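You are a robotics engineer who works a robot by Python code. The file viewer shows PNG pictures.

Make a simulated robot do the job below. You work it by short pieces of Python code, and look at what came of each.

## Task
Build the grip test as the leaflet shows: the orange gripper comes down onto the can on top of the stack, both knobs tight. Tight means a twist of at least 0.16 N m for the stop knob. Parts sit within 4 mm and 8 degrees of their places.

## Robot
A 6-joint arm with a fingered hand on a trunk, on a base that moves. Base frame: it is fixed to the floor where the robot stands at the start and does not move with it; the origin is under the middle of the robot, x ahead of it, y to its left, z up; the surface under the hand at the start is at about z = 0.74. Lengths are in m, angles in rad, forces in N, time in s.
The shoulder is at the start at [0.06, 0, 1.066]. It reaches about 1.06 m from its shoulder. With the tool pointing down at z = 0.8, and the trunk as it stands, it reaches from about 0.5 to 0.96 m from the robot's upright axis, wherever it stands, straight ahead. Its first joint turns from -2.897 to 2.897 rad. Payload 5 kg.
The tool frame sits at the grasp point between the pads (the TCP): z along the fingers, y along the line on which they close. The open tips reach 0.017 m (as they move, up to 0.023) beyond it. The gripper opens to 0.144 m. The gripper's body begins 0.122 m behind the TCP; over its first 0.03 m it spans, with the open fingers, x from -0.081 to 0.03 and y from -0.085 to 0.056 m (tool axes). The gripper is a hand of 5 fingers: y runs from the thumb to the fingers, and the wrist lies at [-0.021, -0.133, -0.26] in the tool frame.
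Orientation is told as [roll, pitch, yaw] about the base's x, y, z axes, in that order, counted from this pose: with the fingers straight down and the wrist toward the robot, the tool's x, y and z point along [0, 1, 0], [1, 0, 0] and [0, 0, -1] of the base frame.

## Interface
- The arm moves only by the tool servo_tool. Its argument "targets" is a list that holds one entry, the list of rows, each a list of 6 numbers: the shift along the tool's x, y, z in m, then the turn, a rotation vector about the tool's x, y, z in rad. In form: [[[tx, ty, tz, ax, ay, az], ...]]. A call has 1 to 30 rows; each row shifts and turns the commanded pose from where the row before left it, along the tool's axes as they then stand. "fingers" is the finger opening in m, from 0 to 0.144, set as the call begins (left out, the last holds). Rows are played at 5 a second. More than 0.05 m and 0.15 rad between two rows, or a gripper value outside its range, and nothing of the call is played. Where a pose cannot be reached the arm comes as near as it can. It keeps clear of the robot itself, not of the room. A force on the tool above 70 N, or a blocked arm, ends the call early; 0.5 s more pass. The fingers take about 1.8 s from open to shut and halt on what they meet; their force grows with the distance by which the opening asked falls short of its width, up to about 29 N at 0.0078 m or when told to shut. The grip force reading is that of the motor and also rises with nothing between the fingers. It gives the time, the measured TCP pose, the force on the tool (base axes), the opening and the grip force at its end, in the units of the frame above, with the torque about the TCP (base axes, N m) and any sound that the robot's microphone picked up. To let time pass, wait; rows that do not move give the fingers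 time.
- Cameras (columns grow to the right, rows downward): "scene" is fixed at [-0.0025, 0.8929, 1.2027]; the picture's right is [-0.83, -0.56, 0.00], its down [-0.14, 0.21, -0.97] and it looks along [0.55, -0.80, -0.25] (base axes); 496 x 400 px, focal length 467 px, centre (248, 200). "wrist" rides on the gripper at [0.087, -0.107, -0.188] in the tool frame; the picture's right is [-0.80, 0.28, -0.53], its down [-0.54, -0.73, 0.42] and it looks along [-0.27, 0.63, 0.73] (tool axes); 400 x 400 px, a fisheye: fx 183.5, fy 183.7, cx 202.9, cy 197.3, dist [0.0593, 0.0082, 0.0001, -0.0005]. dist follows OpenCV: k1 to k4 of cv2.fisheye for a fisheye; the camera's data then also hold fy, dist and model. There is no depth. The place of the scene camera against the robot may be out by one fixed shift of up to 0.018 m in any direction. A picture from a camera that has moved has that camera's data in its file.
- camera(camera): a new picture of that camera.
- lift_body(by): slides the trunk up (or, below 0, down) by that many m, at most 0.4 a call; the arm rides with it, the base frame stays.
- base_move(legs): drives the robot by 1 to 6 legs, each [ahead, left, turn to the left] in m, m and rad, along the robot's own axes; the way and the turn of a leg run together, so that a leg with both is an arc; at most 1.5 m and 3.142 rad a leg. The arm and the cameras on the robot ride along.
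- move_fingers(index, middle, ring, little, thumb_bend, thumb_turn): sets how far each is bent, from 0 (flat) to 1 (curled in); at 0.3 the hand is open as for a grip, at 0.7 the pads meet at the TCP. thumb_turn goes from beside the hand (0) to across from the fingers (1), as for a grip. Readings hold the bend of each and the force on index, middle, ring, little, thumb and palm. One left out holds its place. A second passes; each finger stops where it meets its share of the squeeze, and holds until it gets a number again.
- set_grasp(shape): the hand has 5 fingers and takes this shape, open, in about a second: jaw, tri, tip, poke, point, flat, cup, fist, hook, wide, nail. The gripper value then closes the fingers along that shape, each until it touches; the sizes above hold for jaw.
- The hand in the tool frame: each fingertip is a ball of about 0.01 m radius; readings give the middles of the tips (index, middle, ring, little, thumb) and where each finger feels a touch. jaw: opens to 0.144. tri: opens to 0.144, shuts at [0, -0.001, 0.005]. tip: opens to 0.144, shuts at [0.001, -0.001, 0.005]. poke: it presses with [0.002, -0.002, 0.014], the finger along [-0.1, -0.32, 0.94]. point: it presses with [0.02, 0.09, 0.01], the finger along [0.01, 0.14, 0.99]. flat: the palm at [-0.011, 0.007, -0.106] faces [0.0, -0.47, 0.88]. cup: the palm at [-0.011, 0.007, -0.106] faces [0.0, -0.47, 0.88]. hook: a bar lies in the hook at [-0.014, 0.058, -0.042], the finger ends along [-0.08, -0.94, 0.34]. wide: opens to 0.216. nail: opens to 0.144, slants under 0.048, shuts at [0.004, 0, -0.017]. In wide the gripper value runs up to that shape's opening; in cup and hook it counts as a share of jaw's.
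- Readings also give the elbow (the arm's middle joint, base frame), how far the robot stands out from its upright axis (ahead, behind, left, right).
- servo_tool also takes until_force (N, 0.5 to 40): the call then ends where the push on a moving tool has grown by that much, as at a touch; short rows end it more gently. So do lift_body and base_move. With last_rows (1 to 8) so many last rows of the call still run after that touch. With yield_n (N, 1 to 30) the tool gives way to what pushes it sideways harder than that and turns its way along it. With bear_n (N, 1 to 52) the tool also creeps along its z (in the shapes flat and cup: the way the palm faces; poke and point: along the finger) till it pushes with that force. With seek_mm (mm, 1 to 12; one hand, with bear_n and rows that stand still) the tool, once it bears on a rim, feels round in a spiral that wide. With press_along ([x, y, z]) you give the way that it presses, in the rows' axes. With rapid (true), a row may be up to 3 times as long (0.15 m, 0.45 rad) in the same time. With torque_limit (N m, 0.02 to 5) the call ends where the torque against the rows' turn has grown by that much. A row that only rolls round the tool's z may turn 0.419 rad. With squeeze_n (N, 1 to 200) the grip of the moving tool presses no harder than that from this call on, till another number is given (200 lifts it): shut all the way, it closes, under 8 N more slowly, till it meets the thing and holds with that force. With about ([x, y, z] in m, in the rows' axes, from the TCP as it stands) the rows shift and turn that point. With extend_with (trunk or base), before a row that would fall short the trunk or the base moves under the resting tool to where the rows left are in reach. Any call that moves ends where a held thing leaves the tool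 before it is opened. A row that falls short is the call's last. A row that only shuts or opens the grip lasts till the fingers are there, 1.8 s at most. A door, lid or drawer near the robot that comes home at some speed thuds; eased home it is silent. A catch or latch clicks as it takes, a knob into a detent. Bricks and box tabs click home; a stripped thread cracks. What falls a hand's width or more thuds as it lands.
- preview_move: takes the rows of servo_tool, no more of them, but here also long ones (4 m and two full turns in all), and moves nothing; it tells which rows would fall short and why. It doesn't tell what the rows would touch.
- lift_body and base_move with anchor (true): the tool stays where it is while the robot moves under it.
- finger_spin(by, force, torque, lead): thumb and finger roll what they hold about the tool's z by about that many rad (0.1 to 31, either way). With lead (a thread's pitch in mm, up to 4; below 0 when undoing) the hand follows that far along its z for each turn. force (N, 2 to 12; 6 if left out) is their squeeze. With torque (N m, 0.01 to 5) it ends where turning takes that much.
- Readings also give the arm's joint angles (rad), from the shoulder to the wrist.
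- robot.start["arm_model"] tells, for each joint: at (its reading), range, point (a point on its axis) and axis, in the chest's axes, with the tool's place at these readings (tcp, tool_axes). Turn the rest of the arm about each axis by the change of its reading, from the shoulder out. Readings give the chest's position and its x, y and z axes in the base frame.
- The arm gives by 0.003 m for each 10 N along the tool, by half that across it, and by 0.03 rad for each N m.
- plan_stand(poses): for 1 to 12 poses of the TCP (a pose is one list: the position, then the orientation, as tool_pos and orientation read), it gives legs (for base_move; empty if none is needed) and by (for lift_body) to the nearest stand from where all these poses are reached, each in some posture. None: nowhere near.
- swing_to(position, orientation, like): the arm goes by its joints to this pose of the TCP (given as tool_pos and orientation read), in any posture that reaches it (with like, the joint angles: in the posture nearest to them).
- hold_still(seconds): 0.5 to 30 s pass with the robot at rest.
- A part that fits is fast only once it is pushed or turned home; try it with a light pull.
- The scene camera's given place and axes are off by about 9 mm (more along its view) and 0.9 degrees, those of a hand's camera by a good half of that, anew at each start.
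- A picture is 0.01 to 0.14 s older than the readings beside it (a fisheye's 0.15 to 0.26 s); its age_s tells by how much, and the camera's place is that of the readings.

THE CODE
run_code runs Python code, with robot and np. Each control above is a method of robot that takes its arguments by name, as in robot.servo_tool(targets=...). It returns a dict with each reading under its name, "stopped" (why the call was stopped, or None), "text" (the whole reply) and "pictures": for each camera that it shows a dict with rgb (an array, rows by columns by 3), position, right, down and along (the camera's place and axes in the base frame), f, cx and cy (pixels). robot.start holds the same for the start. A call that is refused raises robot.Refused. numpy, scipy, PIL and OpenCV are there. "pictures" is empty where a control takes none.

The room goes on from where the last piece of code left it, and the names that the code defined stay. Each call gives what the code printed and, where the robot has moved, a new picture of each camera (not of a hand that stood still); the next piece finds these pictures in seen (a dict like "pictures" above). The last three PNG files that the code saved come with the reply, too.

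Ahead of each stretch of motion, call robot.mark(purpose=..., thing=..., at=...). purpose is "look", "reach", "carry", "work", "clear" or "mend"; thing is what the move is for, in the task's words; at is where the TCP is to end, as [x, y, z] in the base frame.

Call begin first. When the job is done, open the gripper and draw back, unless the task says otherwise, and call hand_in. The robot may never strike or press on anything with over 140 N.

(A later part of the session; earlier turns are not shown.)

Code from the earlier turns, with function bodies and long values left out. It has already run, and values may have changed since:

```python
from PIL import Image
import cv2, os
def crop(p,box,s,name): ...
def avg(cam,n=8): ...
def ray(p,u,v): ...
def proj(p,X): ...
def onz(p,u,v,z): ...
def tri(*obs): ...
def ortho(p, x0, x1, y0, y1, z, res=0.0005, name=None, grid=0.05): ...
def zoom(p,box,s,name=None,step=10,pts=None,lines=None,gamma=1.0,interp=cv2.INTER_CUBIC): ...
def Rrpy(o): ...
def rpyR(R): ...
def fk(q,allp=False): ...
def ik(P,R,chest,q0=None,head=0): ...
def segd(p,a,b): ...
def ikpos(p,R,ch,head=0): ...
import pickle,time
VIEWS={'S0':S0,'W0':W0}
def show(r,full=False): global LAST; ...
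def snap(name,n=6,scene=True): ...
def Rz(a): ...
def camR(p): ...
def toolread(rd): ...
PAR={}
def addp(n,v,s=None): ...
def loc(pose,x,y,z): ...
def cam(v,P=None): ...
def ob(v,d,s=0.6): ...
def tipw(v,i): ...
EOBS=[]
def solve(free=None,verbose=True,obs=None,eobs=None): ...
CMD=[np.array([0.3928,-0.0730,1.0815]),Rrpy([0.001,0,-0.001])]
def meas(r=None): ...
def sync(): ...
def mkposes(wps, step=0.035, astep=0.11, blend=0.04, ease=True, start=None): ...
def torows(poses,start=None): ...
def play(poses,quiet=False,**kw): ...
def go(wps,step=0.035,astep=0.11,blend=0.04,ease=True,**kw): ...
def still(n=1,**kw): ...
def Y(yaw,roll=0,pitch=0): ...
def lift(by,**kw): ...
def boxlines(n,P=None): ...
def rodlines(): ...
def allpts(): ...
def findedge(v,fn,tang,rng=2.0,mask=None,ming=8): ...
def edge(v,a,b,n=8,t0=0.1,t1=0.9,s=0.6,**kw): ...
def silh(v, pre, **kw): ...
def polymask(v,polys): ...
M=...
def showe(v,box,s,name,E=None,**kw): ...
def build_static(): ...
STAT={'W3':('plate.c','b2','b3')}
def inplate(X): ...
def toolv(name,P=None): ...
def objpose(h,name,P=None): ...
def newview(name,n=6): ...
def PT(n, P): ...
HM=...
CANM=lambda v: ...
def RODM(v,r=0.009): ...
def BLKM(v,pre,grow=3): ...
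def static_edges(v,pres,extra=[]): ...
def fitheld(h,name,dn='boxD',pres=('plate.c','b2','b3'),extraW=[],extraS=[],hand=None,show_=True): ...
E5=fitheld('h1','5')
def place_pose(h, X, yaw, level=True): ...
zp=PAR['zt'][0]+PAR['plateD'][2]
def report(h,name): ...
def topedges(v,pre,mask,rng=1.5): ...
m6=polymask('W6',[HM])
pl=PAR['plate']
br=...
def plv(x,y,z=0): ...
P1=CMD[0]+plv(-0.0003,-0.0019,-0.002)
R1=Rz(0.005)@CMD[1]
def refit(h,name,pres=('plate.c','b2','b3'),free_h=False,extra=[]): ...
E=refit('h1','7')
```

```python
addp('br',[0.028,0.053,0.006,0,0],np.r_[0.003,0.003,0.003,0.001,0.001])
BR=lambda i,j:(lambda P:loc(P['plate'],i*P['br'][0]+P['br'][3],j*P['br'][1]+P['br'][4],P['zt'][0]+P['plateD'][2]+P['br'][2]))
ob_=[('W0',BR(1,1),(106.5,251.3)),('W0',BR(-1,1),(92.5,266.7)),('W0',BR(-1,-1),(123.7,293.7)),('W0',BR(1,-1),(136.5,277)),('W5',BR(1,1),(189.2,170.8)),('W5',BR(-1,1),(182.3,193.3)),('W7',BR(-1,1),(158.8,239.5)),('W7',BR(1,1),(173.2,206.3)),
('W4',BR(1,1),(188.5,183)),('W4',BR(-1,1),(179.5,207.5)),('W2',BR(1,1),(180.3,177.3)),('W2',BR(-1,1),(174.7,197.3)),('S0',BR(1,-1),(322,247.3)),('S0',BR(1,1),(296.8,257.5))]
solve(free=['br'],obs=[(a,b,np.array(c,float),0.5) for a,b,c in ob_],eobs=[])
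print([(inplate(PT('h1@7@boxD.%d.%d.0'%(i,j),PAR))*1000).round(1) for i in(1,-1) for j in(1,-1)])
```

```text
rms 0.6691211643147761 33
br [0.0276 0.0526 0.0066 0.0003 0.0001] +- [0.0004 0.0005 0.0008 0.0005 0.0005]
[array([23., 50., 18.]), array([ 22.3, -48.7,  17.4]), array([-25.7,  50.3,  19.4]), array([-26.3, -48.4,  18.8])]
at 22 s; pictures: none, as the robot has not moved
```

```python
P1=CMD[0]+plv(0.002,-0.0007,0.0005); R1=CMD[1].copy()
r=play([(P1,R1)]*2+[(P1+[0,0,-0.003*i],R1) for i in range(1,5)],until_force=4)
newview('8',4)
E=refit('h1','8'); report('h1','8')
zoom(cam('W8'),(145,190,215,265),14,'a.png',gamma=0.7,step=5,lines=boxlines('h1@8@boxD'))
```

```text
t 23.6 pos [0.4773, -0.1143, 0.7804] ori [0.002, -0.001, -0.235] F [-0.7, 2.5, 0.1] T [0.05, -0.04, 0.05] w 0.0447 gf 22.0 stopped stopped in row 6: the force on the tool changed by as much as was asked; the commanded pose now lies on the row's line, as far along as the tool got
   q [0.449, 0.161, 0.0, 1.957, 0.218, 0.471, -0.604] chest [-0.1389, 0.0992, 0.8788] ff [10.0, 10.2, 0.1, 0.0, 20.3, 0.0]
   err mm [ 1.  -0.1  4.6] rot [ 0.001 -0.     0.008] rows 6
   >> ['touch: [[0.0122, 0.0243, 0.0053], [-0.0127, 0.0249, 0.005], -, -, [0.0002, -0.025, 0.0041]]', "joints allow a turn about the tool's z of: [0.0, 0.0]", "stopped in row 6: the force on the tool changed by as much as was asked; the commanded pose now lies on the row's line, as far along as the tool got"]
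wrist noise 9.349155358924941
scene noise 0.40827872983870966
rms 0.44621187225741454 108
vW8 [ 0.0015  0.0003 -0.0009  0.0004 -0.0002  0.0014] +- [0.0004 0.0004 0.0004 0.0011 0.0014 0.0009]
held at [ 0.1 -0.9 11.9] rpy rel plate [0.006 0.03  0.001]
at 24 s; pictures: scene, wrist, a.png
```

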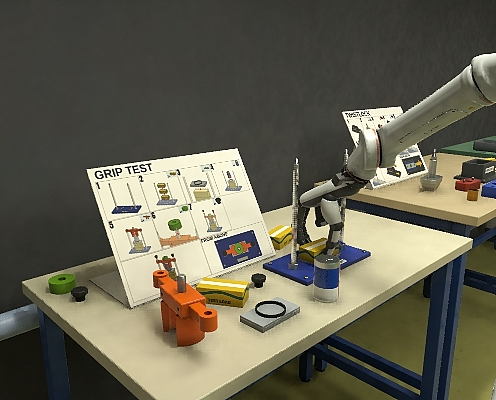

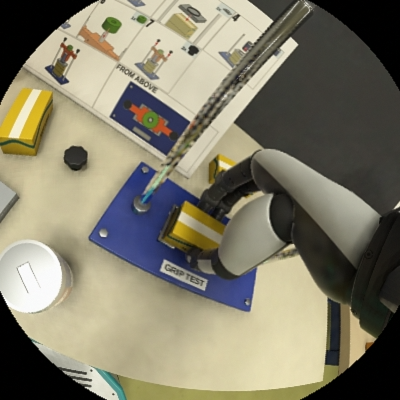

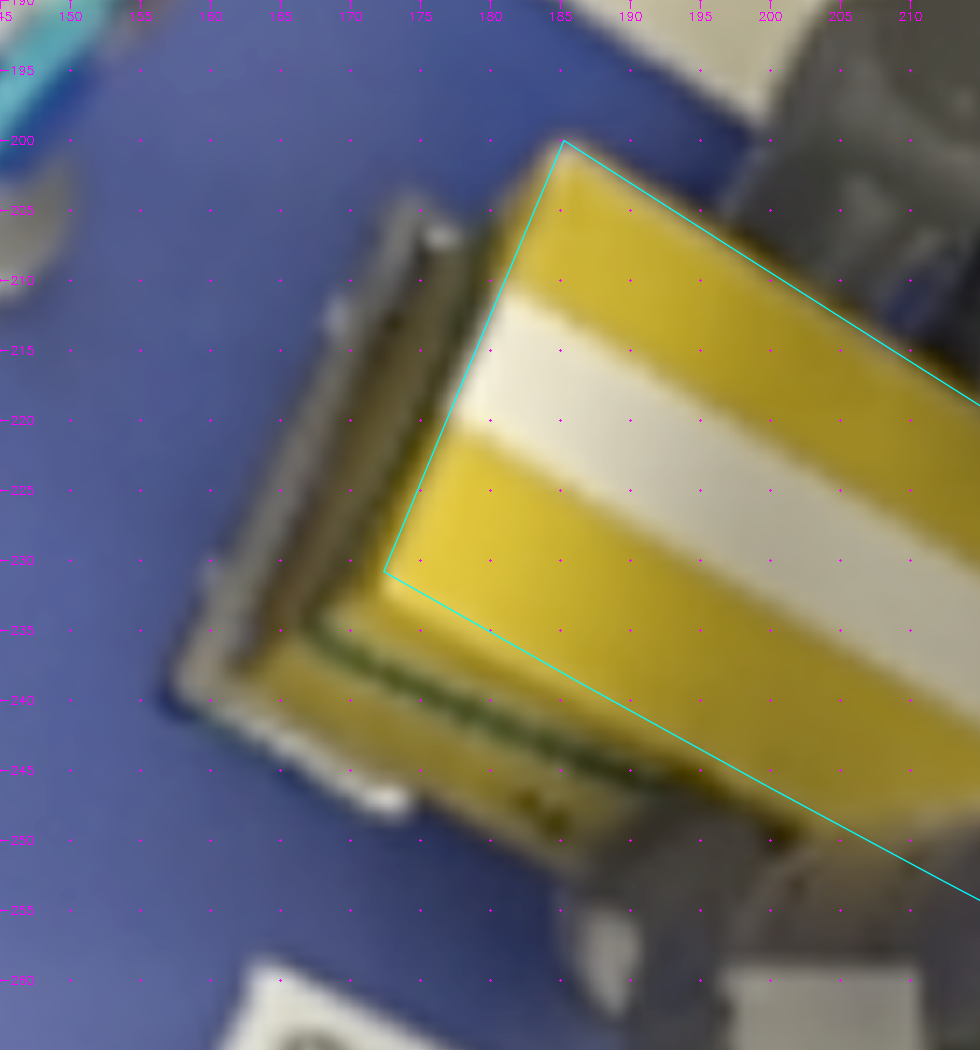

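```python
def cylpts(x,y,r,z0,z1,n=8,dz=0.01): return np.array([[x+r*np.cos(a),y+r*np.sin(a),z] for a in np.arange(n)*2*np.pi/n for z in np.linspace(z0,z1,max(2,int((z1-z0)/dz)+1))])
def blkpts(pose,D,z0,z1): return np.array([loc(pose,i*D[0]/2,j*D[1]/2,z) for i in np.linspace(-1,1,4) for j in np.linspace(-1,1,7) for z in np.linspace(z0,z1,3)])
def obstacles():
    zt=PAR['zt'][0]; O={}
    for s,n in((1,'rodL'),(-1,'rodR')):
        t=PT('plate.rod.%d'%s,PAR); O[n]=cylpts(t[0],t[1],0.006,zt,t[2],6)
    a,b,c,d=[PAR[k] for k in('lBL','lBR','lTR','lTL')]
    O['leaf']=np.array([(a*(1-u)+b*u)*(1-v)+(d*(1-u)+c*u)*v for u in np.linspace(0,1,41) for v in np.linspace(0,1,31)])
    O['can']=cylpts(*PAR['can'][:2],0.026,zt,zt+0.086,12)
    O['gr']=np.concatenate([blkpts(PAR['gr'],[0.044,0.088],zt,zt+0.085),blkpts(PAR['gr'],[0.028,0.215],zt+0.06,zt+0.086),cylpts(*PAR['gr'][:2],0.007,zt+0.08,zt+0.117)])
    O['k1']=cylpts(*PAR['k1'],0.016,zt,zt+0.022)
    for k in('b2','b3'): O[k]=blkpts(PAR[k],PAR['boxD'],zt,zt+0.035)
    O['gp']=blkpts(PAR['gp'],PAR['gpD'],zt,zt+0.016)
    O['stack']=blkpts(PAR['plate'],[0.05,0.1],zt+0.01,STACKTOP)
    for k in GONE: O.pop(k,None)
    O.update(EXTRA)
    return O
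GONE=[];EXTRA={};STACKTOP=0.787
def boxd(X,lo_,hi_): return np.linalg.norm(np.maximum(np.maximum(np.array(lo_)-X,X-np.array(hi_)),0),axis=1)
def capd(X,a,b,r):
    t=np.clip((X-a)@(b-a)/((b-a)@(b-a)),0,1); return np.linalg.norm(X-a-np.outer(t,b-a),axis=1)-r
def clearance(poses,w=0.07,held=None,chest=None,head=None,q0=None,skip=(),verbose=True,thr=0.035):
    O=obstacles(); ch=np.array(LAST['chest position'] if chest is None else chest); q=np.array(LAST['joint angles'] if q0 is None else q0); best={}; qs=[]
    head=LAST['robot x, y, heading'][2] if head is None else head
    for i,(P,R) in enumerate(poses):
        q,e=ik(P,R,ch,q,head); qs.append(np.r_[q,e]); pts=fk(q,True)[2]; el=Rz(head)@pts[4]+ch; wr=Rz(head)@pts[5]+ch
        for n,X in O.items():
            if n in skip: continue
            L=(X-P)@R
            d={'tips':boxd(L,[-0.024,-w/2-0.022,-0.015],[0.024,w/2+0.022,0.016]),'fing':boxd(L,[-0.026,-max(w/2+0.035,0.07),-0.07],[0.028,max(w/2+0.032,0.06),-0.015]),'palm':boxd(L,[-0.082,-0.08,-0.15],[0.034,0.06,-0.06]),
               'base':capd(L,np.array([-0.021,-0.06,-0.16]),np.array([-0.021,-0.1,-0.215]),0.05),'wrist':np.linalg.norm(L-[-0.021,-0.133,-0.26],axis=1)-0.064,'cam':np.linalg.norm(L-[0.09,-0.118,-0.203],axis=1)-0.03,'fore':capd(X,el,wr,0.052)}
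            if held is not None: d['held']=np.min([boxd(L,*h) for h in held],axis=0)
            for k,v in d.items():
                if v.min()<best.get((n,k),(9,))[0]: best[(n,k)]=(round(float(v.min()),3),i)
    qs=np.array(qs)
    if verbose:
        print('clear:',sorted([(v,k) for k,v in best.items() if v[0]<thr]))
        print('q min',qs.min(0).round(2),'max',qs.max(0).round(3),'max dq',np.abs(np.diff(qs,axis=0)).max(0).round(2) if len(qs)>1 else '')
    return best,qs
pl=PAR['plate'];b=PAR['b3'];zt=PAR['zt'][0]
G3=loc(b,0,0.006,zt+0.026)
wps=[(CMD[0]+[0,0,0.045],CMD[1]),(loc(pl,-0.115,0.012,0.875),Y(pl[2])),(loc(pl,-0.115,0.15,0.885),Y(-0.55)),(np.array([0.47,0.16,0.875]),Y(-1.05)),(G3+[0,0,0.07],Y(b[2]))]
poses=mkposes(wps,step=0.035,blend=0.035); print(len(poses))
_=clearance(poses,0.074)
_=clearance([(G3,Y(b[2]))],0.074)
```

```text
19
clear: [((0.0, 0), ('stack', 'tips')), ((0.012, 0), ('rodR', 'palm')), ((0.027, 0), ('stack', 'fing'))]
q min [-0.34 -0.29  0.    1.37 -1.14  0.52 -0.64  0.  ] max [0.491 0.484 0.    2.175 0.171 1.596 1.257 0.   ] max dq [0.12 0.11 0.   0.12 0.21 0.12 0.32 0.  ]
clear: [((0.0, 0), ('b3', 'tips')), ((0.006, 0), ('b3', 'fing')), ((0.02, 0), ('gr', 'palm')), ((0.03, 0), ('gr', 'fing')), ((0.03, 0), ('k1', 'tips')), ((0.031, 0), ('k1', 'fing'))]
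q min [-0.33  0.54  0.    1.46 -1.11  1.45  1.41  0.  ] max [-0.332  0.538  0.     1.463 -1.111  1.449  1.412  0.   ] max dq
at 24 s; pictures: none, as the robot has not moved
```

```python
robot.mark(purpose='clear',thing='first box',at=(CMD[0]+[0,0,0.045]).tolist())
r=still(1,fingers=0.072)
robot.mark(purpose='reach',thing='second box',at=G3.tolist())
r=play(poses)
newview('9')
zoom(cam('W9'),(0,100,400,400),3,'a.png',pts=allpts(),step=20)
zoom(cam('S9'),(260,215,380,300),10,'b.png',lines=[[loc(PAR['plate'],i*PAR['boxD'][0]/2,j*PAR['boxD'][1]/2,zp+PAR['boxD'][2]) for i,j in[(1,1),(1,-1),(-1,-1),(-1,1),(1,1)]]])
```

```text
t 25.1 pos [0.4753, -0.1136, 0.7784] ori [0.002, 0.001, -0.236] F [-0.1, -0.1, 0.4] T [0.02, -0.01, 0.0] w 0.0716 gf 0.1 stopped None
   q [0.447, 0.162, 0.0, 1.957, 0.213, 0.471, -0.597] chest [-0.1389, 0.099, 0.8788] ff [0.0, 0.0, 0.0, 0.1, 0.0, 0.1]
   err mm [-2.   0.7 -2. ] rot [ 0.     0.002 -0.001] rows 1
   >> ['mean force: [0.29, 0.68, 0.11]', "joints allow a turn about the tool's z of: [0.0, 0.0]"]
t 29.9 pos [0.5553, 0.1782, 0.8364] ori [-0.001, -0.002, -1.22] F [-0.1, 0.0, -0.3] T [0.01, 0.0, 0.0] w 0.0716 gf 0.1 stopped None
   q [-0.333, 0.473, 0.0, 1.381, -1.138, 1.592, 1.257] chest [-0.1394, 0.0999, 0.8778] ff [0.0, 0.0, 0.1, 0.1, 0.0, 0.0]
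   err mm [-1.7  0.7 -1.1] rot [-0.002  0.     0.004] rows 19
   >> ["joints allow a turn about the tool's z of: [0.873, -3.316]"]
wrist noise 5.040491361772423
scene noise 0.40787046370967744
at 30 s; pictures: scene, wrist, a.png, b.png
```

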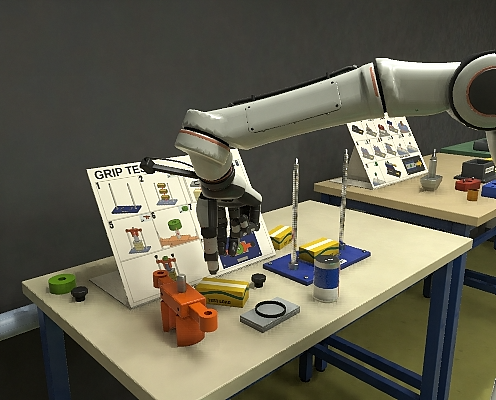

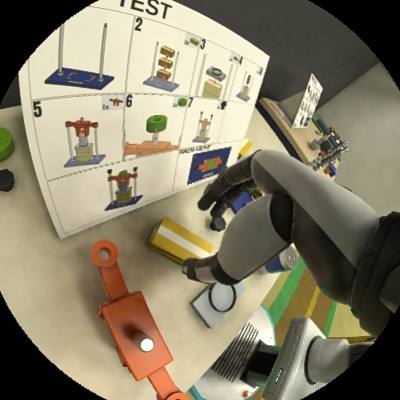

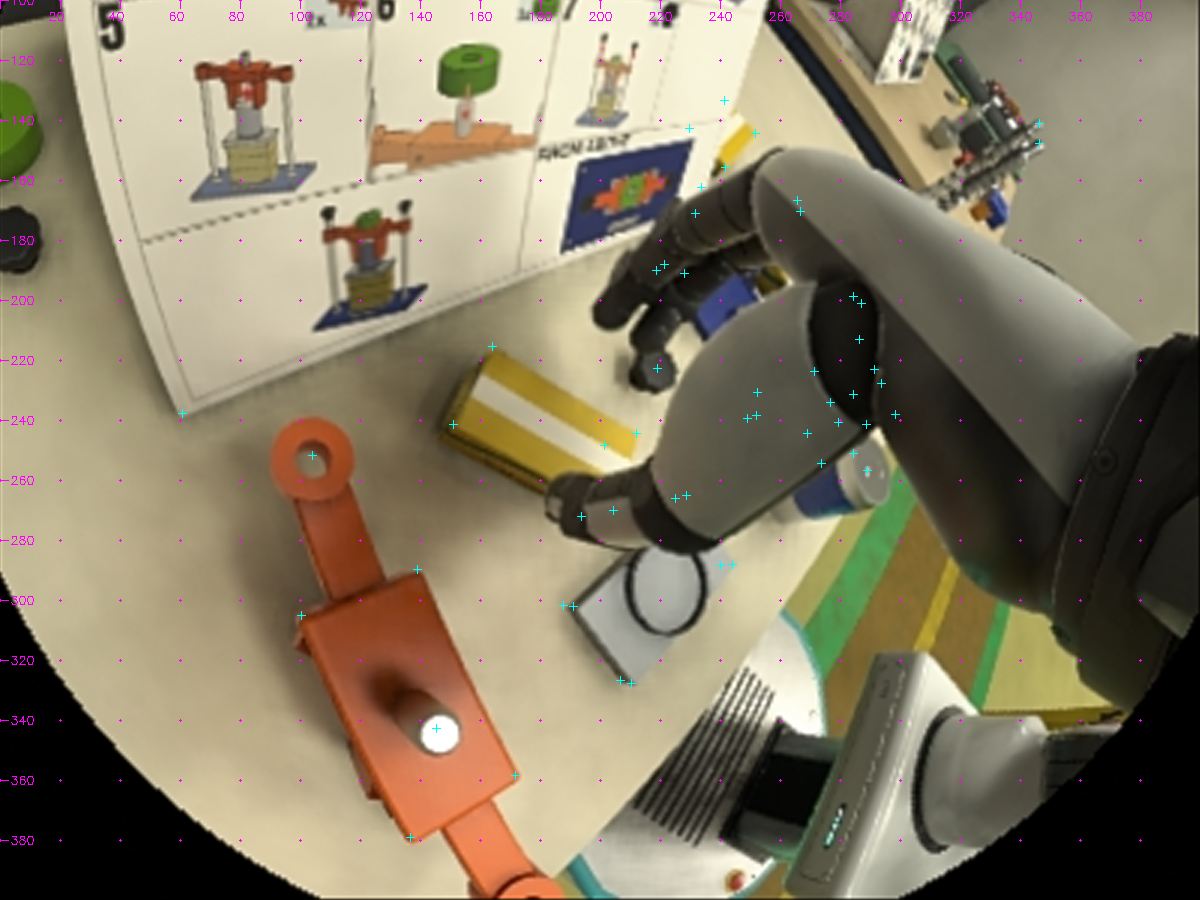

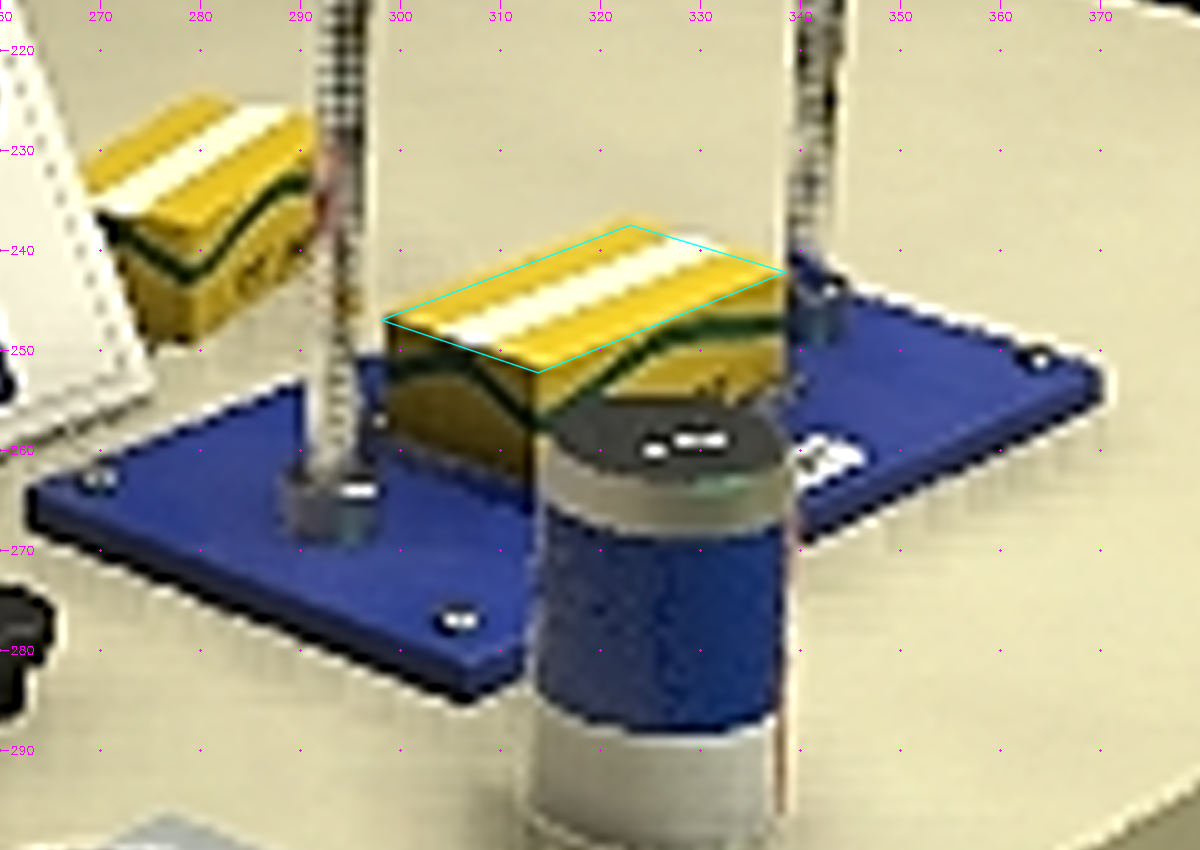

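```python
def leaf(v,name,res=0.0004,part=None):
    a,b,c,d=[PAR[k] for k in('lBL','lBR','lTR','lTL')]
    W=int(np.linalg.norm(a-b)/res);H=int(np.linalg.norm(a-d)/res)
    u,w=np.meshgrid(np.linspace(0,1,W),np.linspace(1,0,H)); u=u[...,None];w=w[...,None]
    X=(a*(1-u)+b*u)*(1-w)+(d*(1-u)+c*u)*w; uv=proj(cam(v),X).astype(np.float32)
    Image.fromarray(cv2.remap(VIEWS[v]['rgb'],uv[...,0],uv[...,1],cv2.INTER_CUBIC)).save(name)
leaf('W9','a.png',0.0003); leaf('W6','b.png',0.0003)
zoom(cam('W9'),(70,225,220,400),7,'c.png',pts=allpts())
```

```text
at 30 s; pictures: a.png, b.png, c.png
```

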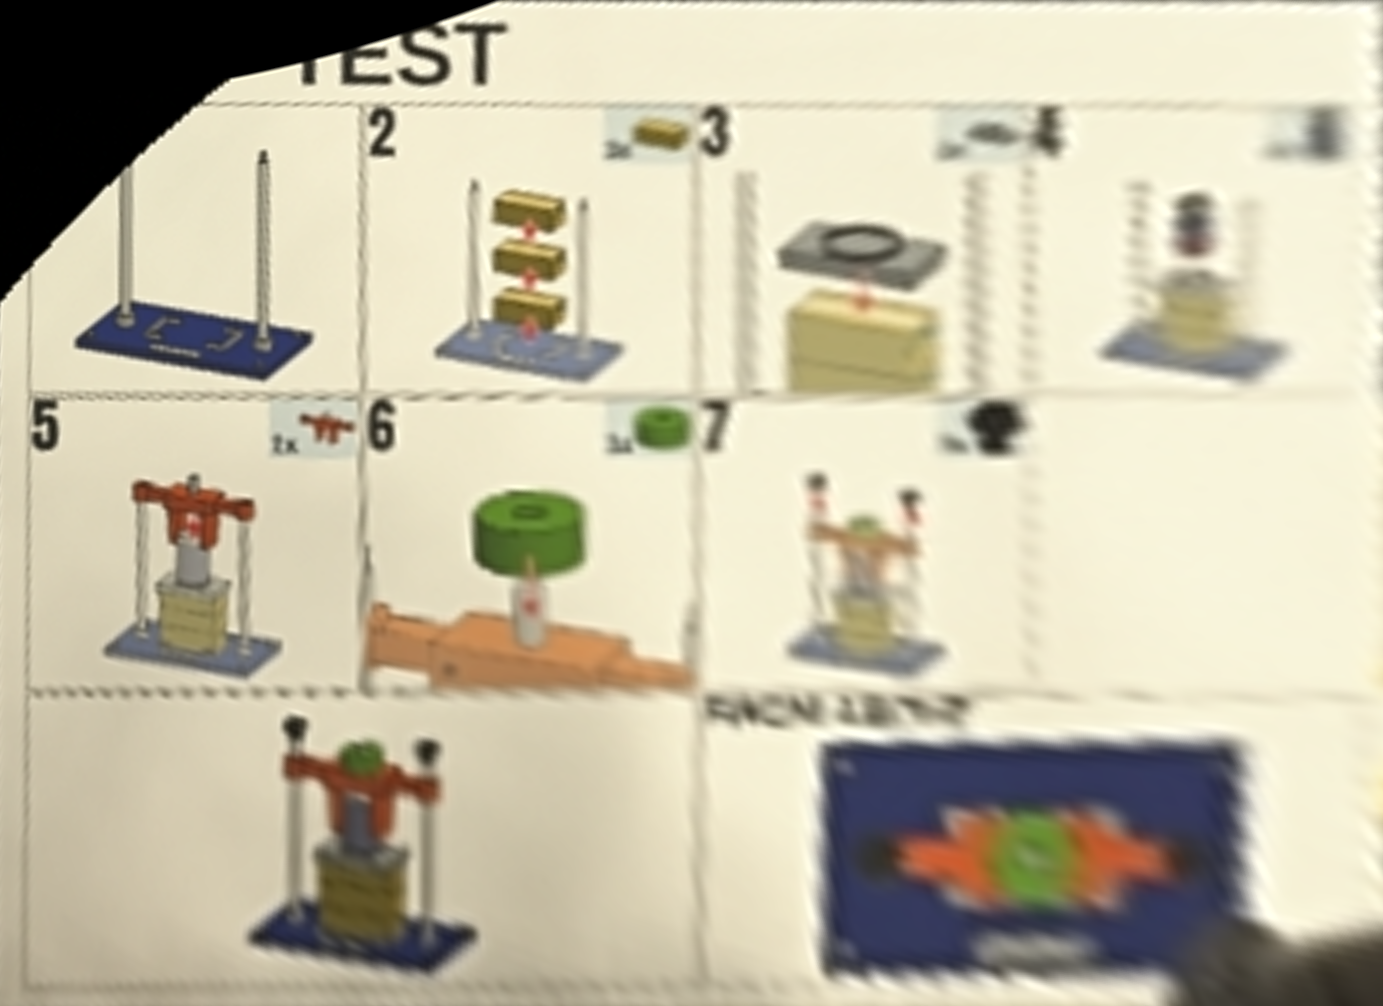

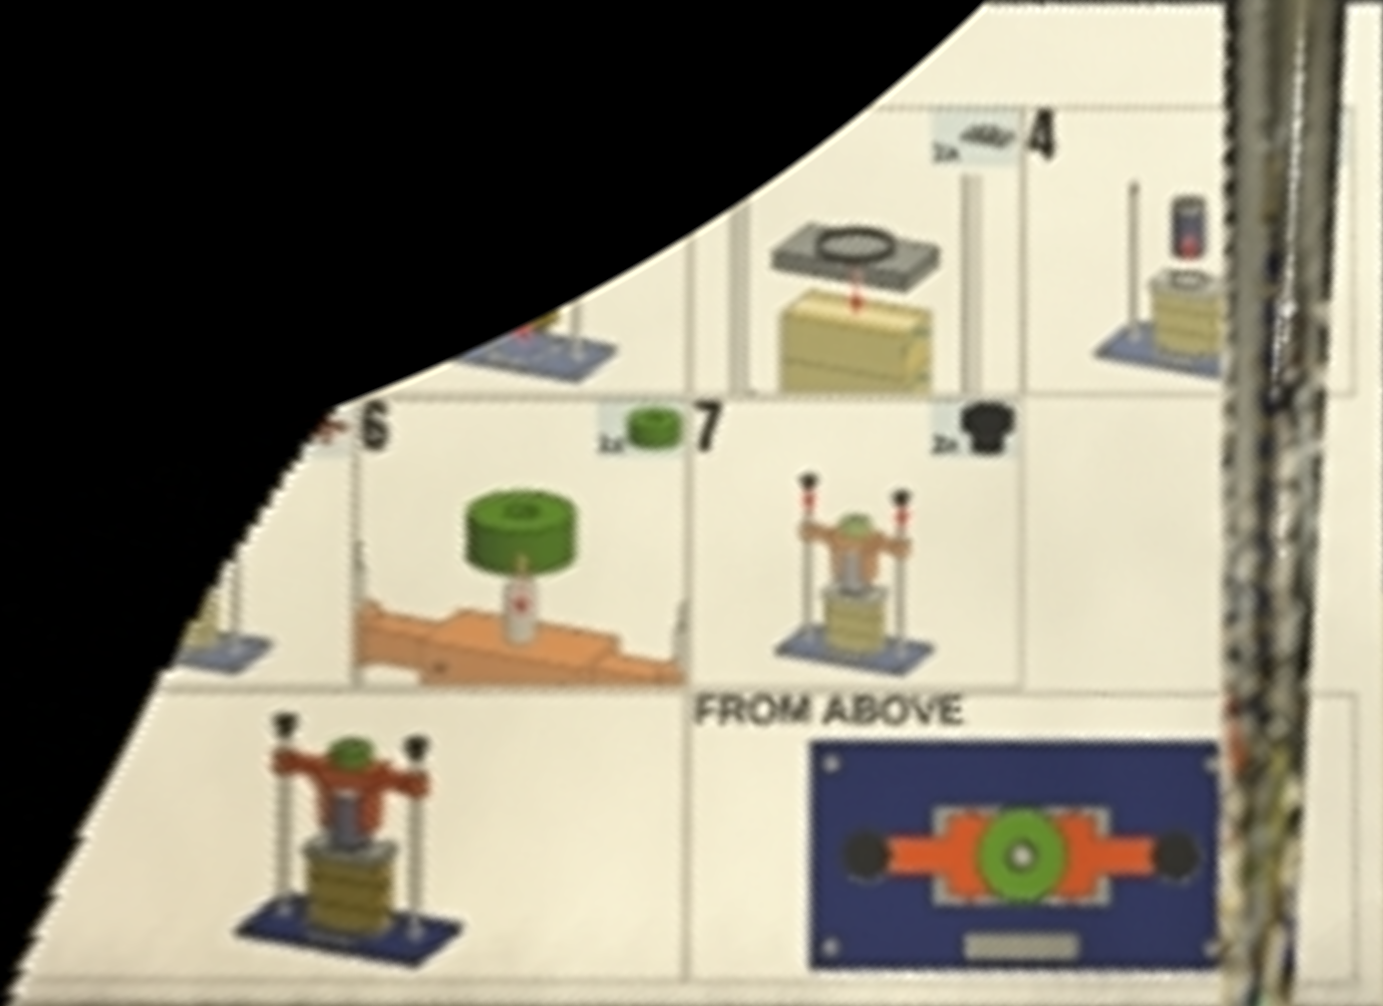

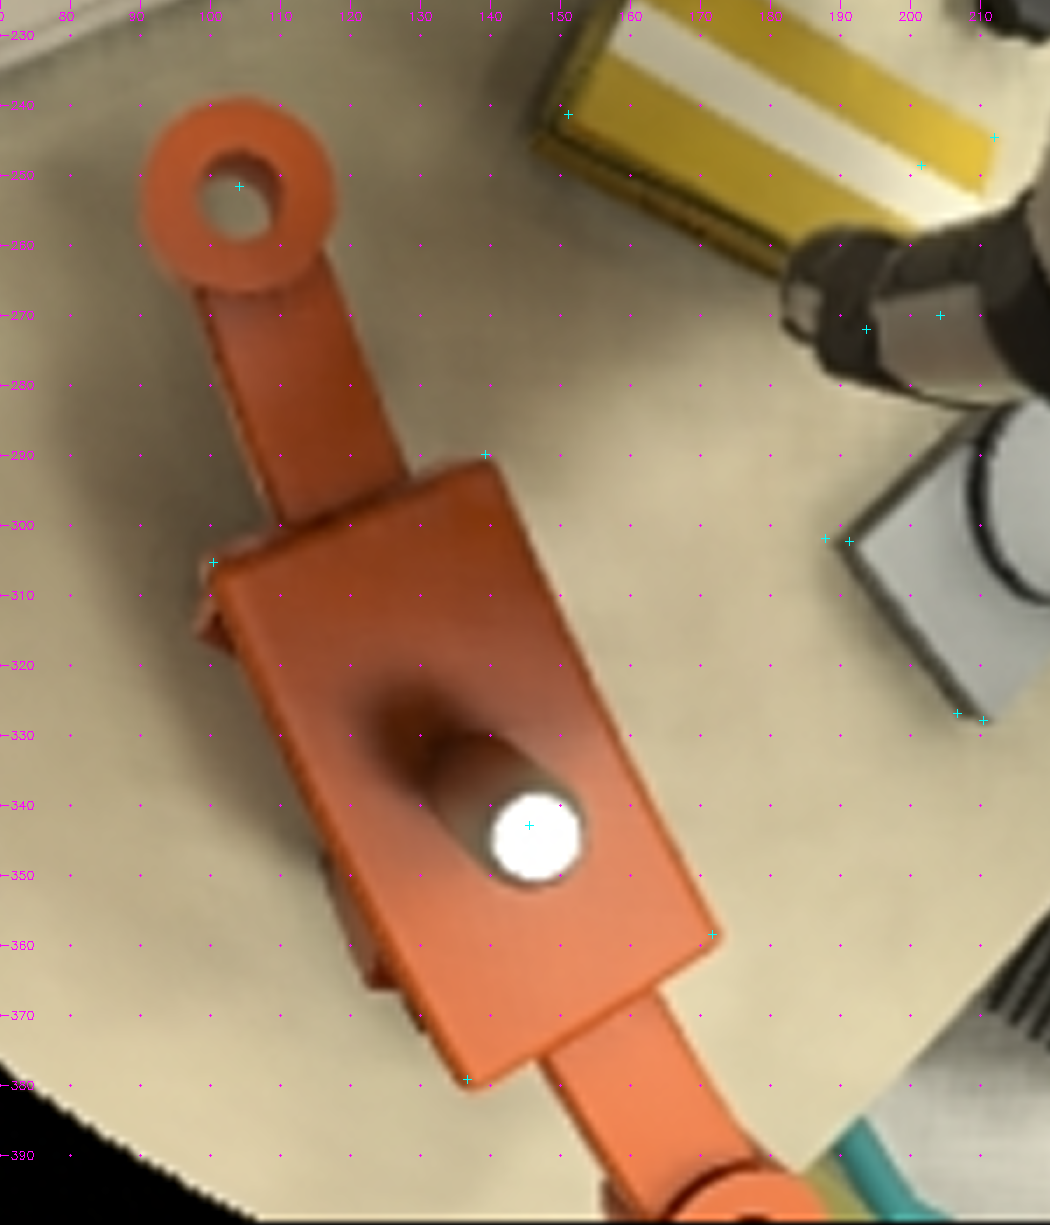

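```python
ob('W9',{'gr.h.-1':(104.3,252.8),'gr.pin':(146.5,344.5),'gr.c.1.-1':(99.3,305),'gr.c.-1.-1':(140,290.3),'gr.c.-1.1':(173.2,359),'gr.c.1.1':(136.8,381),'lBL':(61,239),'gp.1.1.1':(192.3,303),'gp.-1.1.1':(211.3,328.3),'gp.1.1.0':(189.3,302.7)})
M['W9']=polymask('W9',[[(250,145),(400,145),(400,400),(300,300),(205,292),(177,280),(177,255),(214,250),(225,220),(195,212),(205,180),(222,162)]]); STAT['W9']=('b3',)
for v in('W5','W6','W7','W8'):
    M[v]=polymask(v,[HM]+CANM(v)+RODM(v)+BLKM(v,'h1@%s@boxD'%v[1:],5)); STAT[v]=('plate.c','b2','b3')
t0=time.time()
for it in range(2):
    EOBS[:]=build_static(); solve(free=[k for k in PAR if k not in('h1','br')],verbose=it==1)
print(time.time()-t0)
```

```text
rms 0.5523041377650126 1404
dW [-0.0025  0.0008 -0.0123 -0.0028  0.0053  0.0004] +- [0.0011 0.001  0.0014 0.002  0.0018 0.0024]
dS [-0.0062  0.0024  0.0173 -0.0092  0.0075  0.0044] +- [0.0039 0.002  0.0028 0.0017 0.0034 0.0015]
zt [0.7415] +- [0.0012]
plate [ 0.4744 -0.119  -0.2183] +- [0.0008 0.0011 0.0034]
plateD [0.1382 0.2575 0.0108 0.0558 0.1163 0.0942 0.274 ] +- [0.0005 0.0008 0.0005 0.0004 0.0005 0.0004 0.0008]
boxD [0.0486 0.0989 0.0347] +- [0.0002 0.0003 0.0002]
b1 [ 0.3489 -0.0693 -0.397 ] +- [0.0009 0.0013 0.0059]
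b2 [ 0.6242 -0.1844  0.0614] +- [0.001  0.0009 0.0074]
b3 [ 0.5516  0.1755 -1.2225] +- [0.0009 0.0011 0.0038]
gp [ 0.4324  0.1813 -0.184 ] +- [0.001  0.0013 0.0052]
gpD [0.0589 0.1079 0.0119] +- [0.0005 0.0006 0.0005]
can [0.3771 0.0491 0.0851] +- [0.001  0.0014 0.0012]
k1 [0.5252 0.0782] +- [0.0013 0.0012]
kH [0.0215] +- [0.0012]
gr [0.5302 0.322  1.1744] +- [0.0012 0.0014 0.0051]
grD [0.0452 0.088  0.0842 0.0854 0.1166] +- [0.0006 0.0007 0.0006 0.0007 0.001 ]
lBR [ 0.5831 -0.0934  0.7464] +- [0.0016 0.0015 0.0021]
lTR [ 0.7268 -0.1285  1.0065] +- [0.0021 0.0015 0.0015]
lTL [0.8238 0.2776 1.0063] +- [0.0021 0.0018 0.0016]
lBL [0.6785 0.3104 0.7435] +- [0.0015 0.0014 0.0017]
vW0 [-0.0002 -0.0002 -0.0011 -0.0008  0.001  -0.0001] +- [0.0006 0.0006 0.0007 0.0011 0.0013 0.001 ]
vW1 [-0.0016 -0.0002  0.0012 -0.0037  0.0002 -0.0005] +- [0.0008 0.0006 0.0008 0.0014 0.0013 0.001 ]
vW2 [-0.0004 -0.0008  0.0004 -0.0001  0.0002 -0.0011] +- [0.0005 0.0006 0.0005 0.0011 0.0012 0.001 ]
vW3 [ 0.0001  0.     -0.0003 -0.0001  0.0001  0.0013] +- [0.0004 0.0005 0.0005 0.001  0.0012 0.0012]
vW4 [ 0.0005  0.0003  0.0005 -0.0005 -0.0016 -0.0002] +- [0.0005 0.0005 0.0005 0.0012 0.0015 0.0011]
f1 [ 0.3791 -0.0807  0.7414 -0.013  -0.0027 -0.3576] +- [0.0012 0.0018 0.0017 0.0189 0.0243 0.0112]
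vW5 [ 0.0005 -0.      0.0004  0.0015 -0.0008 -0.0018] +- [0.0005 0.0005 0.0005 0.0013 0.0013 0.0013]
vW6 [-0.0003 -0.0001 -0.0002 -0.0002  0.0002  0.0014] +- [0.0004 0.0005 0.0004 0.0011 0.0013 0.0011]
vW7 [-0.0001  0.001   0.0008  0.002  -0.0004  0.    ] +- [0.0004 0.0006 0.0005 0.0015 0.0013 0.001 ]
vW8 [ 0.001   0.0001 -0.0008 -0.0003 -0.      0.0013] +- [0.0005 0.0005 0.0005 0.0011 0.0013 0.0011]
vW9 [-0.0001 -0.0001 -0.0008  0.0003 -0.0002 -0.0004] +- [0.0007 0.0006 0.0007 0.0014 0.0014 0.0014]
38.61584544181824
at 30 s; pictures: none, as the robot has not moved
```

```python
pl=PAR['plate'];b=PAR['b3'];zt=PAR['zt'][0]; zp=zt+PAR['plateD'][2]
G3=loc(b,0,0.006,zt+0.025)
HB=[([-0.056,-0.025,-0.01],[0.044,0.025,0.026])]
Ph=loc(pl,0,0.006,0.788+0.025+0.010)
wps=[(G3+[-0.005,0,0.085],Y(b[2])),(np.array([0.47,0.16,0.885]),Y(-1.05)),(loc(pl,-0.115,0.15,0.89),Y(-0.55)),(loc(pl,-0.115,0.012,0.88),Y(pl[2])),(Ph+[-0.005,0,0.025],Y(pl[2])),(Ph,Y(pl[2]))]
poses=mkposes(wps,step=0.032,blend=0.03,start=(G3,Y(b[2]))); print(len(poses))
GONE=['b3']
_=clearance(poses,0.05,held=HB)
r=go([(G3+[0.001,-0.0005,0.0],Y(b[2]))],step=0.02)
r=still(1,fingers=0.0); print(r['fingertips'])
robot.mark(purpose='carry',thing='second box',at=loc(pl,0,0.006,0.813).tolist())
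```

```text
22
clear: [((0.01, 21), ('stack', 'held')), ((0.012, 20), ('rodR', 'palm')), ((0.02, 21), ('stack', 'tips')), ((0.027, 0), ('gr', 'palm')), ((0.032, 0), ('gr', 'fing')), ((0.032, 13), ('can', 'held')), ((0.033, 0), ('gp', 'held'))]
q min [-0.34 -0.29  0.    1.4  -1.14  0.59 -0.63  0.  ] max [0.493 0.52  0.    2.162 0.138 1.582 1.375 0.   ] max dq [0.11 0.1  0.   0.11 0.19 0.12 0.29 0.  ]
t 31.3 pos [0.5583, 0.1769, 0.7667] ori [-0.001, -0.002, -1.22] F [-0.1, 0.1, 0.1] T [0.01, 0.03, 0.01] w 0.0716 gf 0.0 stopped None
   q [-0.33, 0.532, 0.0, 1.468, -1.11, 1.445, 1.407] chest [-0.1393, 0.0999, 0.8778] ff [0.1, 0.0, 0.0, 0.0, 0.0, 0.0]
   err mm [ 0.  -0.2  0.2] rot [-0.002  0.     0.002] rows 5
   >> ["joints allow a turn about the tool's z of: [1.047, -1.047]"]
t 32.8 pos [0.5583, 0.1768, 0.7669] ori [-0.001, -0.002, -1.22] F [0.2, 0.9, -0.1] T [-0.02, -0.06, 0.01] w 0.0446 gf 22.5 stopped None
   q [-0.33, 0.532, 0.0, 1.468, -1.11, 1.445, 1.407] chest [-0.1393, 0.0999, 0.8778] ff [3.3, 3.6, 0.1, 0.1, 7.5, 0.0]
   err mm [ 0.  -0.3  0.4] rot [-0.002  0.     0.002] rows 1
   >> ['mean force: [0.1, -0.09, 0.22]', 'touch: [[0.0123, 0.0244, 0.0061], [-0.0124, 0.0232, 0.0052], -, -, [0.0001, -0.0268, 0.0045]]', "joints allow a turn about the tool's z of: [1.047, -1.047]"]
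[[0.0129, 0.0321, 0.0061], [-0.0118, 0.0317, 0.0051], [-0.0362, -0.0104, -0.0802], [-0.0509, -0.0113, -0.0887], [-0.0001, -0.0352, 0.0041]]
at 33 s; pictures: scene, wrist
```

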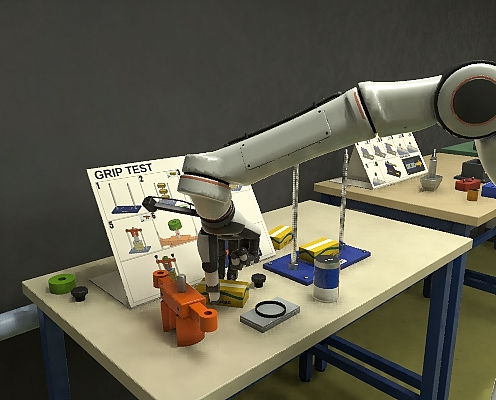

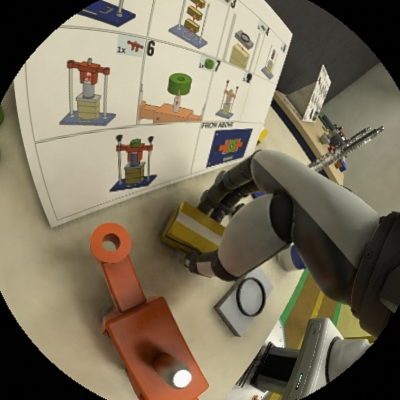

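```python
r=robot.camera(camera='wrist'); print(r['text'])
```

```text
taken
at 33 s; pictures: none, as the robot has not moved
```

```python
r=play([(CMD[0].copy(),CMD[1])]*2+mkposes([(CMD[0]+[0,0,0.025],CMD[1])],step=0.012)); print(r['fingertips'])
```

```text
t 34.2 pos [0.5572, 0.1768, 0.7908] ori [0.0, -0.002, -1.22] F [0.1, 0.2, -0.9] T [-0.02, -0.02, -0.03] w 0.0427 gf 21.7 stopped None
   q [-0.332, 0.51, 0.0, 1.44, -1.117, 1.494, 1.356] chest [-0.1393, 0.0999, 0.8778] ff [9.8, 11.2, 0.0, 0.1, 21.0, 0.0]
   err mm [-1.1 -0.3 -0.7] rot [-0.002 -0.001  0.002] rows 5
   >> ['touch: [[0.0111, 0.0237, 0.0059], [-0.0119, 0.024, 0.0053], -, -, [0.0, -0.0263, 0.0044]]', "joints allow a turn about the tool's z of: [1.047, -1.222]"]
[[0.0123, 0.0301, 0.0059], [-0.0119, 0.0305, 0.0055], [-0.0356, -0.0064, -0.0934], [-0.0527, -0.0067, -0.1], [0.0003, -0.0339, 0.0046]]
at 34 s; pictures: scene, wrist
```

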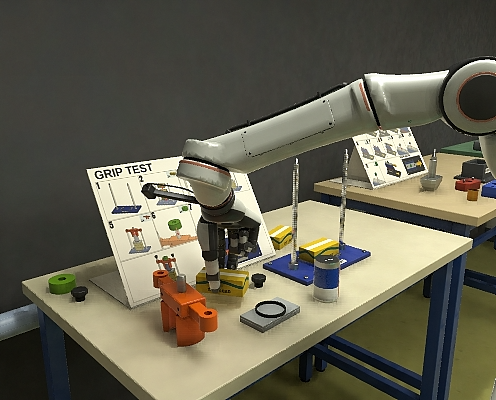

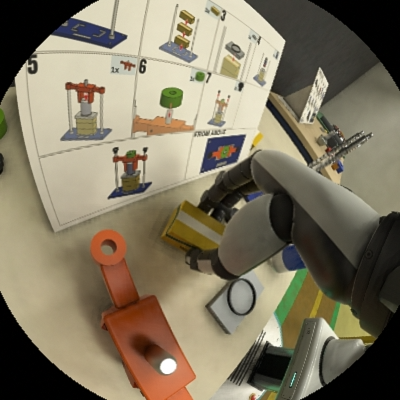

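```python
newview('10')
addp('h2',[-0.007,-0.0012,0.025,0,0,0],np.r_[0.003,0.001,0.002,0.03,0.05,0.03])
def fit_inhand(h,name,dn='boxD',E0=[]):
    W='W'+name;S='S'+name;pre='%s@%s@%s'%(h,name,dn); m=polymask(W,[HM])
    for it in range(3):
        E=silh(W,pre,mask=m,rng=2.0 if it==0 else 1.2)+topedges(W,pre,m,rng=2.0 if it==0 else 1.2)
        solve(free=[h],obs=[],eobs=E+E0,verbose=it==2)
    return E
E10=fit_inhand('h2','10')
showe('W10',(150,185,240,275),10,'a.png',E10,step=0,lines=boxlines('h2@10@boxD'))
e=PAR['h2']
Rh=Y(pl[2]+np.clip(e[5],-0.03,0.03))
Ph=loc(pl,0,0,0.788+0.009)-Rh@e[:3]; print(Ph)
wps=[(G3+[-0.005,0,0.085],Y(b[2])),(np.array([0.47,0.16,0.885]),Y(-1.05)),(loc(pl,-0.115,0.15,0.89),Y(-0.55)),(loc(pl,-0.115,0.012,0.88),Y(pl[2])),(Ph+[-0.005,0,0.025],Rh),(Ph,Rh)]
r=go(wps,step=0.032,blend=0.03)
newview('11')
GONE=['b3']
E=refit('h2','11',pres=('plate.c','b2')); report('h2','11')
addp('s1',PAR['plate'].copy())
SL=lambda k,z=None:[[loc(PAR['plate'],i*PAR['boxD'][0]/2,j*PAR['boxD'][1]/2,zp+k*PAR['boxD'][2]) for i,j in[(1,1),(1,-1),(-1,-1),(-1,1),(1,1)]]]
showe('W11',(130,170,240,290),9,'b.png',E,step=0,lines=boxlines('h2@11@boxD')+SL(1))
zoom(cam('S11'),(280,200,360,275),12,'c.png',lines=boxlines('h2@11@boxD')+SL(1))
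```

```text
wrist noise 6.565218065638704
scene noise 0.4074815188172043
rms 0.6423491345772031 53
h2 [-0.0048 -0.0015  0.0247 -0.0101 -0.0223  0.0262] +- [0.0004 0.0007 0.0011 0.0278 0.0083 0.0089]
[ 0.47679914 -0.11455755  0.8216911 ]
t 39.4 pos [0.475, -0.1129, 0.8228] ori [-0.008, 0.0, -0.201] F [0.3, 0.0, -1.9] T [0.0, 0.02, 0.04] w 0.0424 gf 22.2 stopped None
   q [0.452, 0.117, 0.0, 1.899, 0.15, 0.595, -0.625] chest [-0.1376, 0.0994, 0.8775] ff [10.0, 11.0, 0.1, 0.0, 20.9, 0.1]
   err mm [-1.8  1.7  1.1] rot [-0.008  0.002 -0.009] rows 21
   >> ['touch: [[0.0123, 0.0241, 0.0059], [-0.0119, 0.0234, 0.0052], -, -, [-0.0003, -0.0258, 0.0037]]', "joints allow a turn about the tool's z of: [0.0, -1.745]"]
wrist noise 6.826919806528994
scene noise 0.4086055107526882
rms 0.6749945593625418 67
vW11 [-0.0016 -0.0015  0.0002 -0.0013  0.0009 -0.0007] +- [0.0005 0.0006 0.0005 0.0017 0.0015 0.0013]
held at [-1.5 -0.7 56.7] rpy rel plate [-0.029 -0.011 -0.006]
at 39 s; pictures: scene, wrist, a.png, b.png, c.png
```

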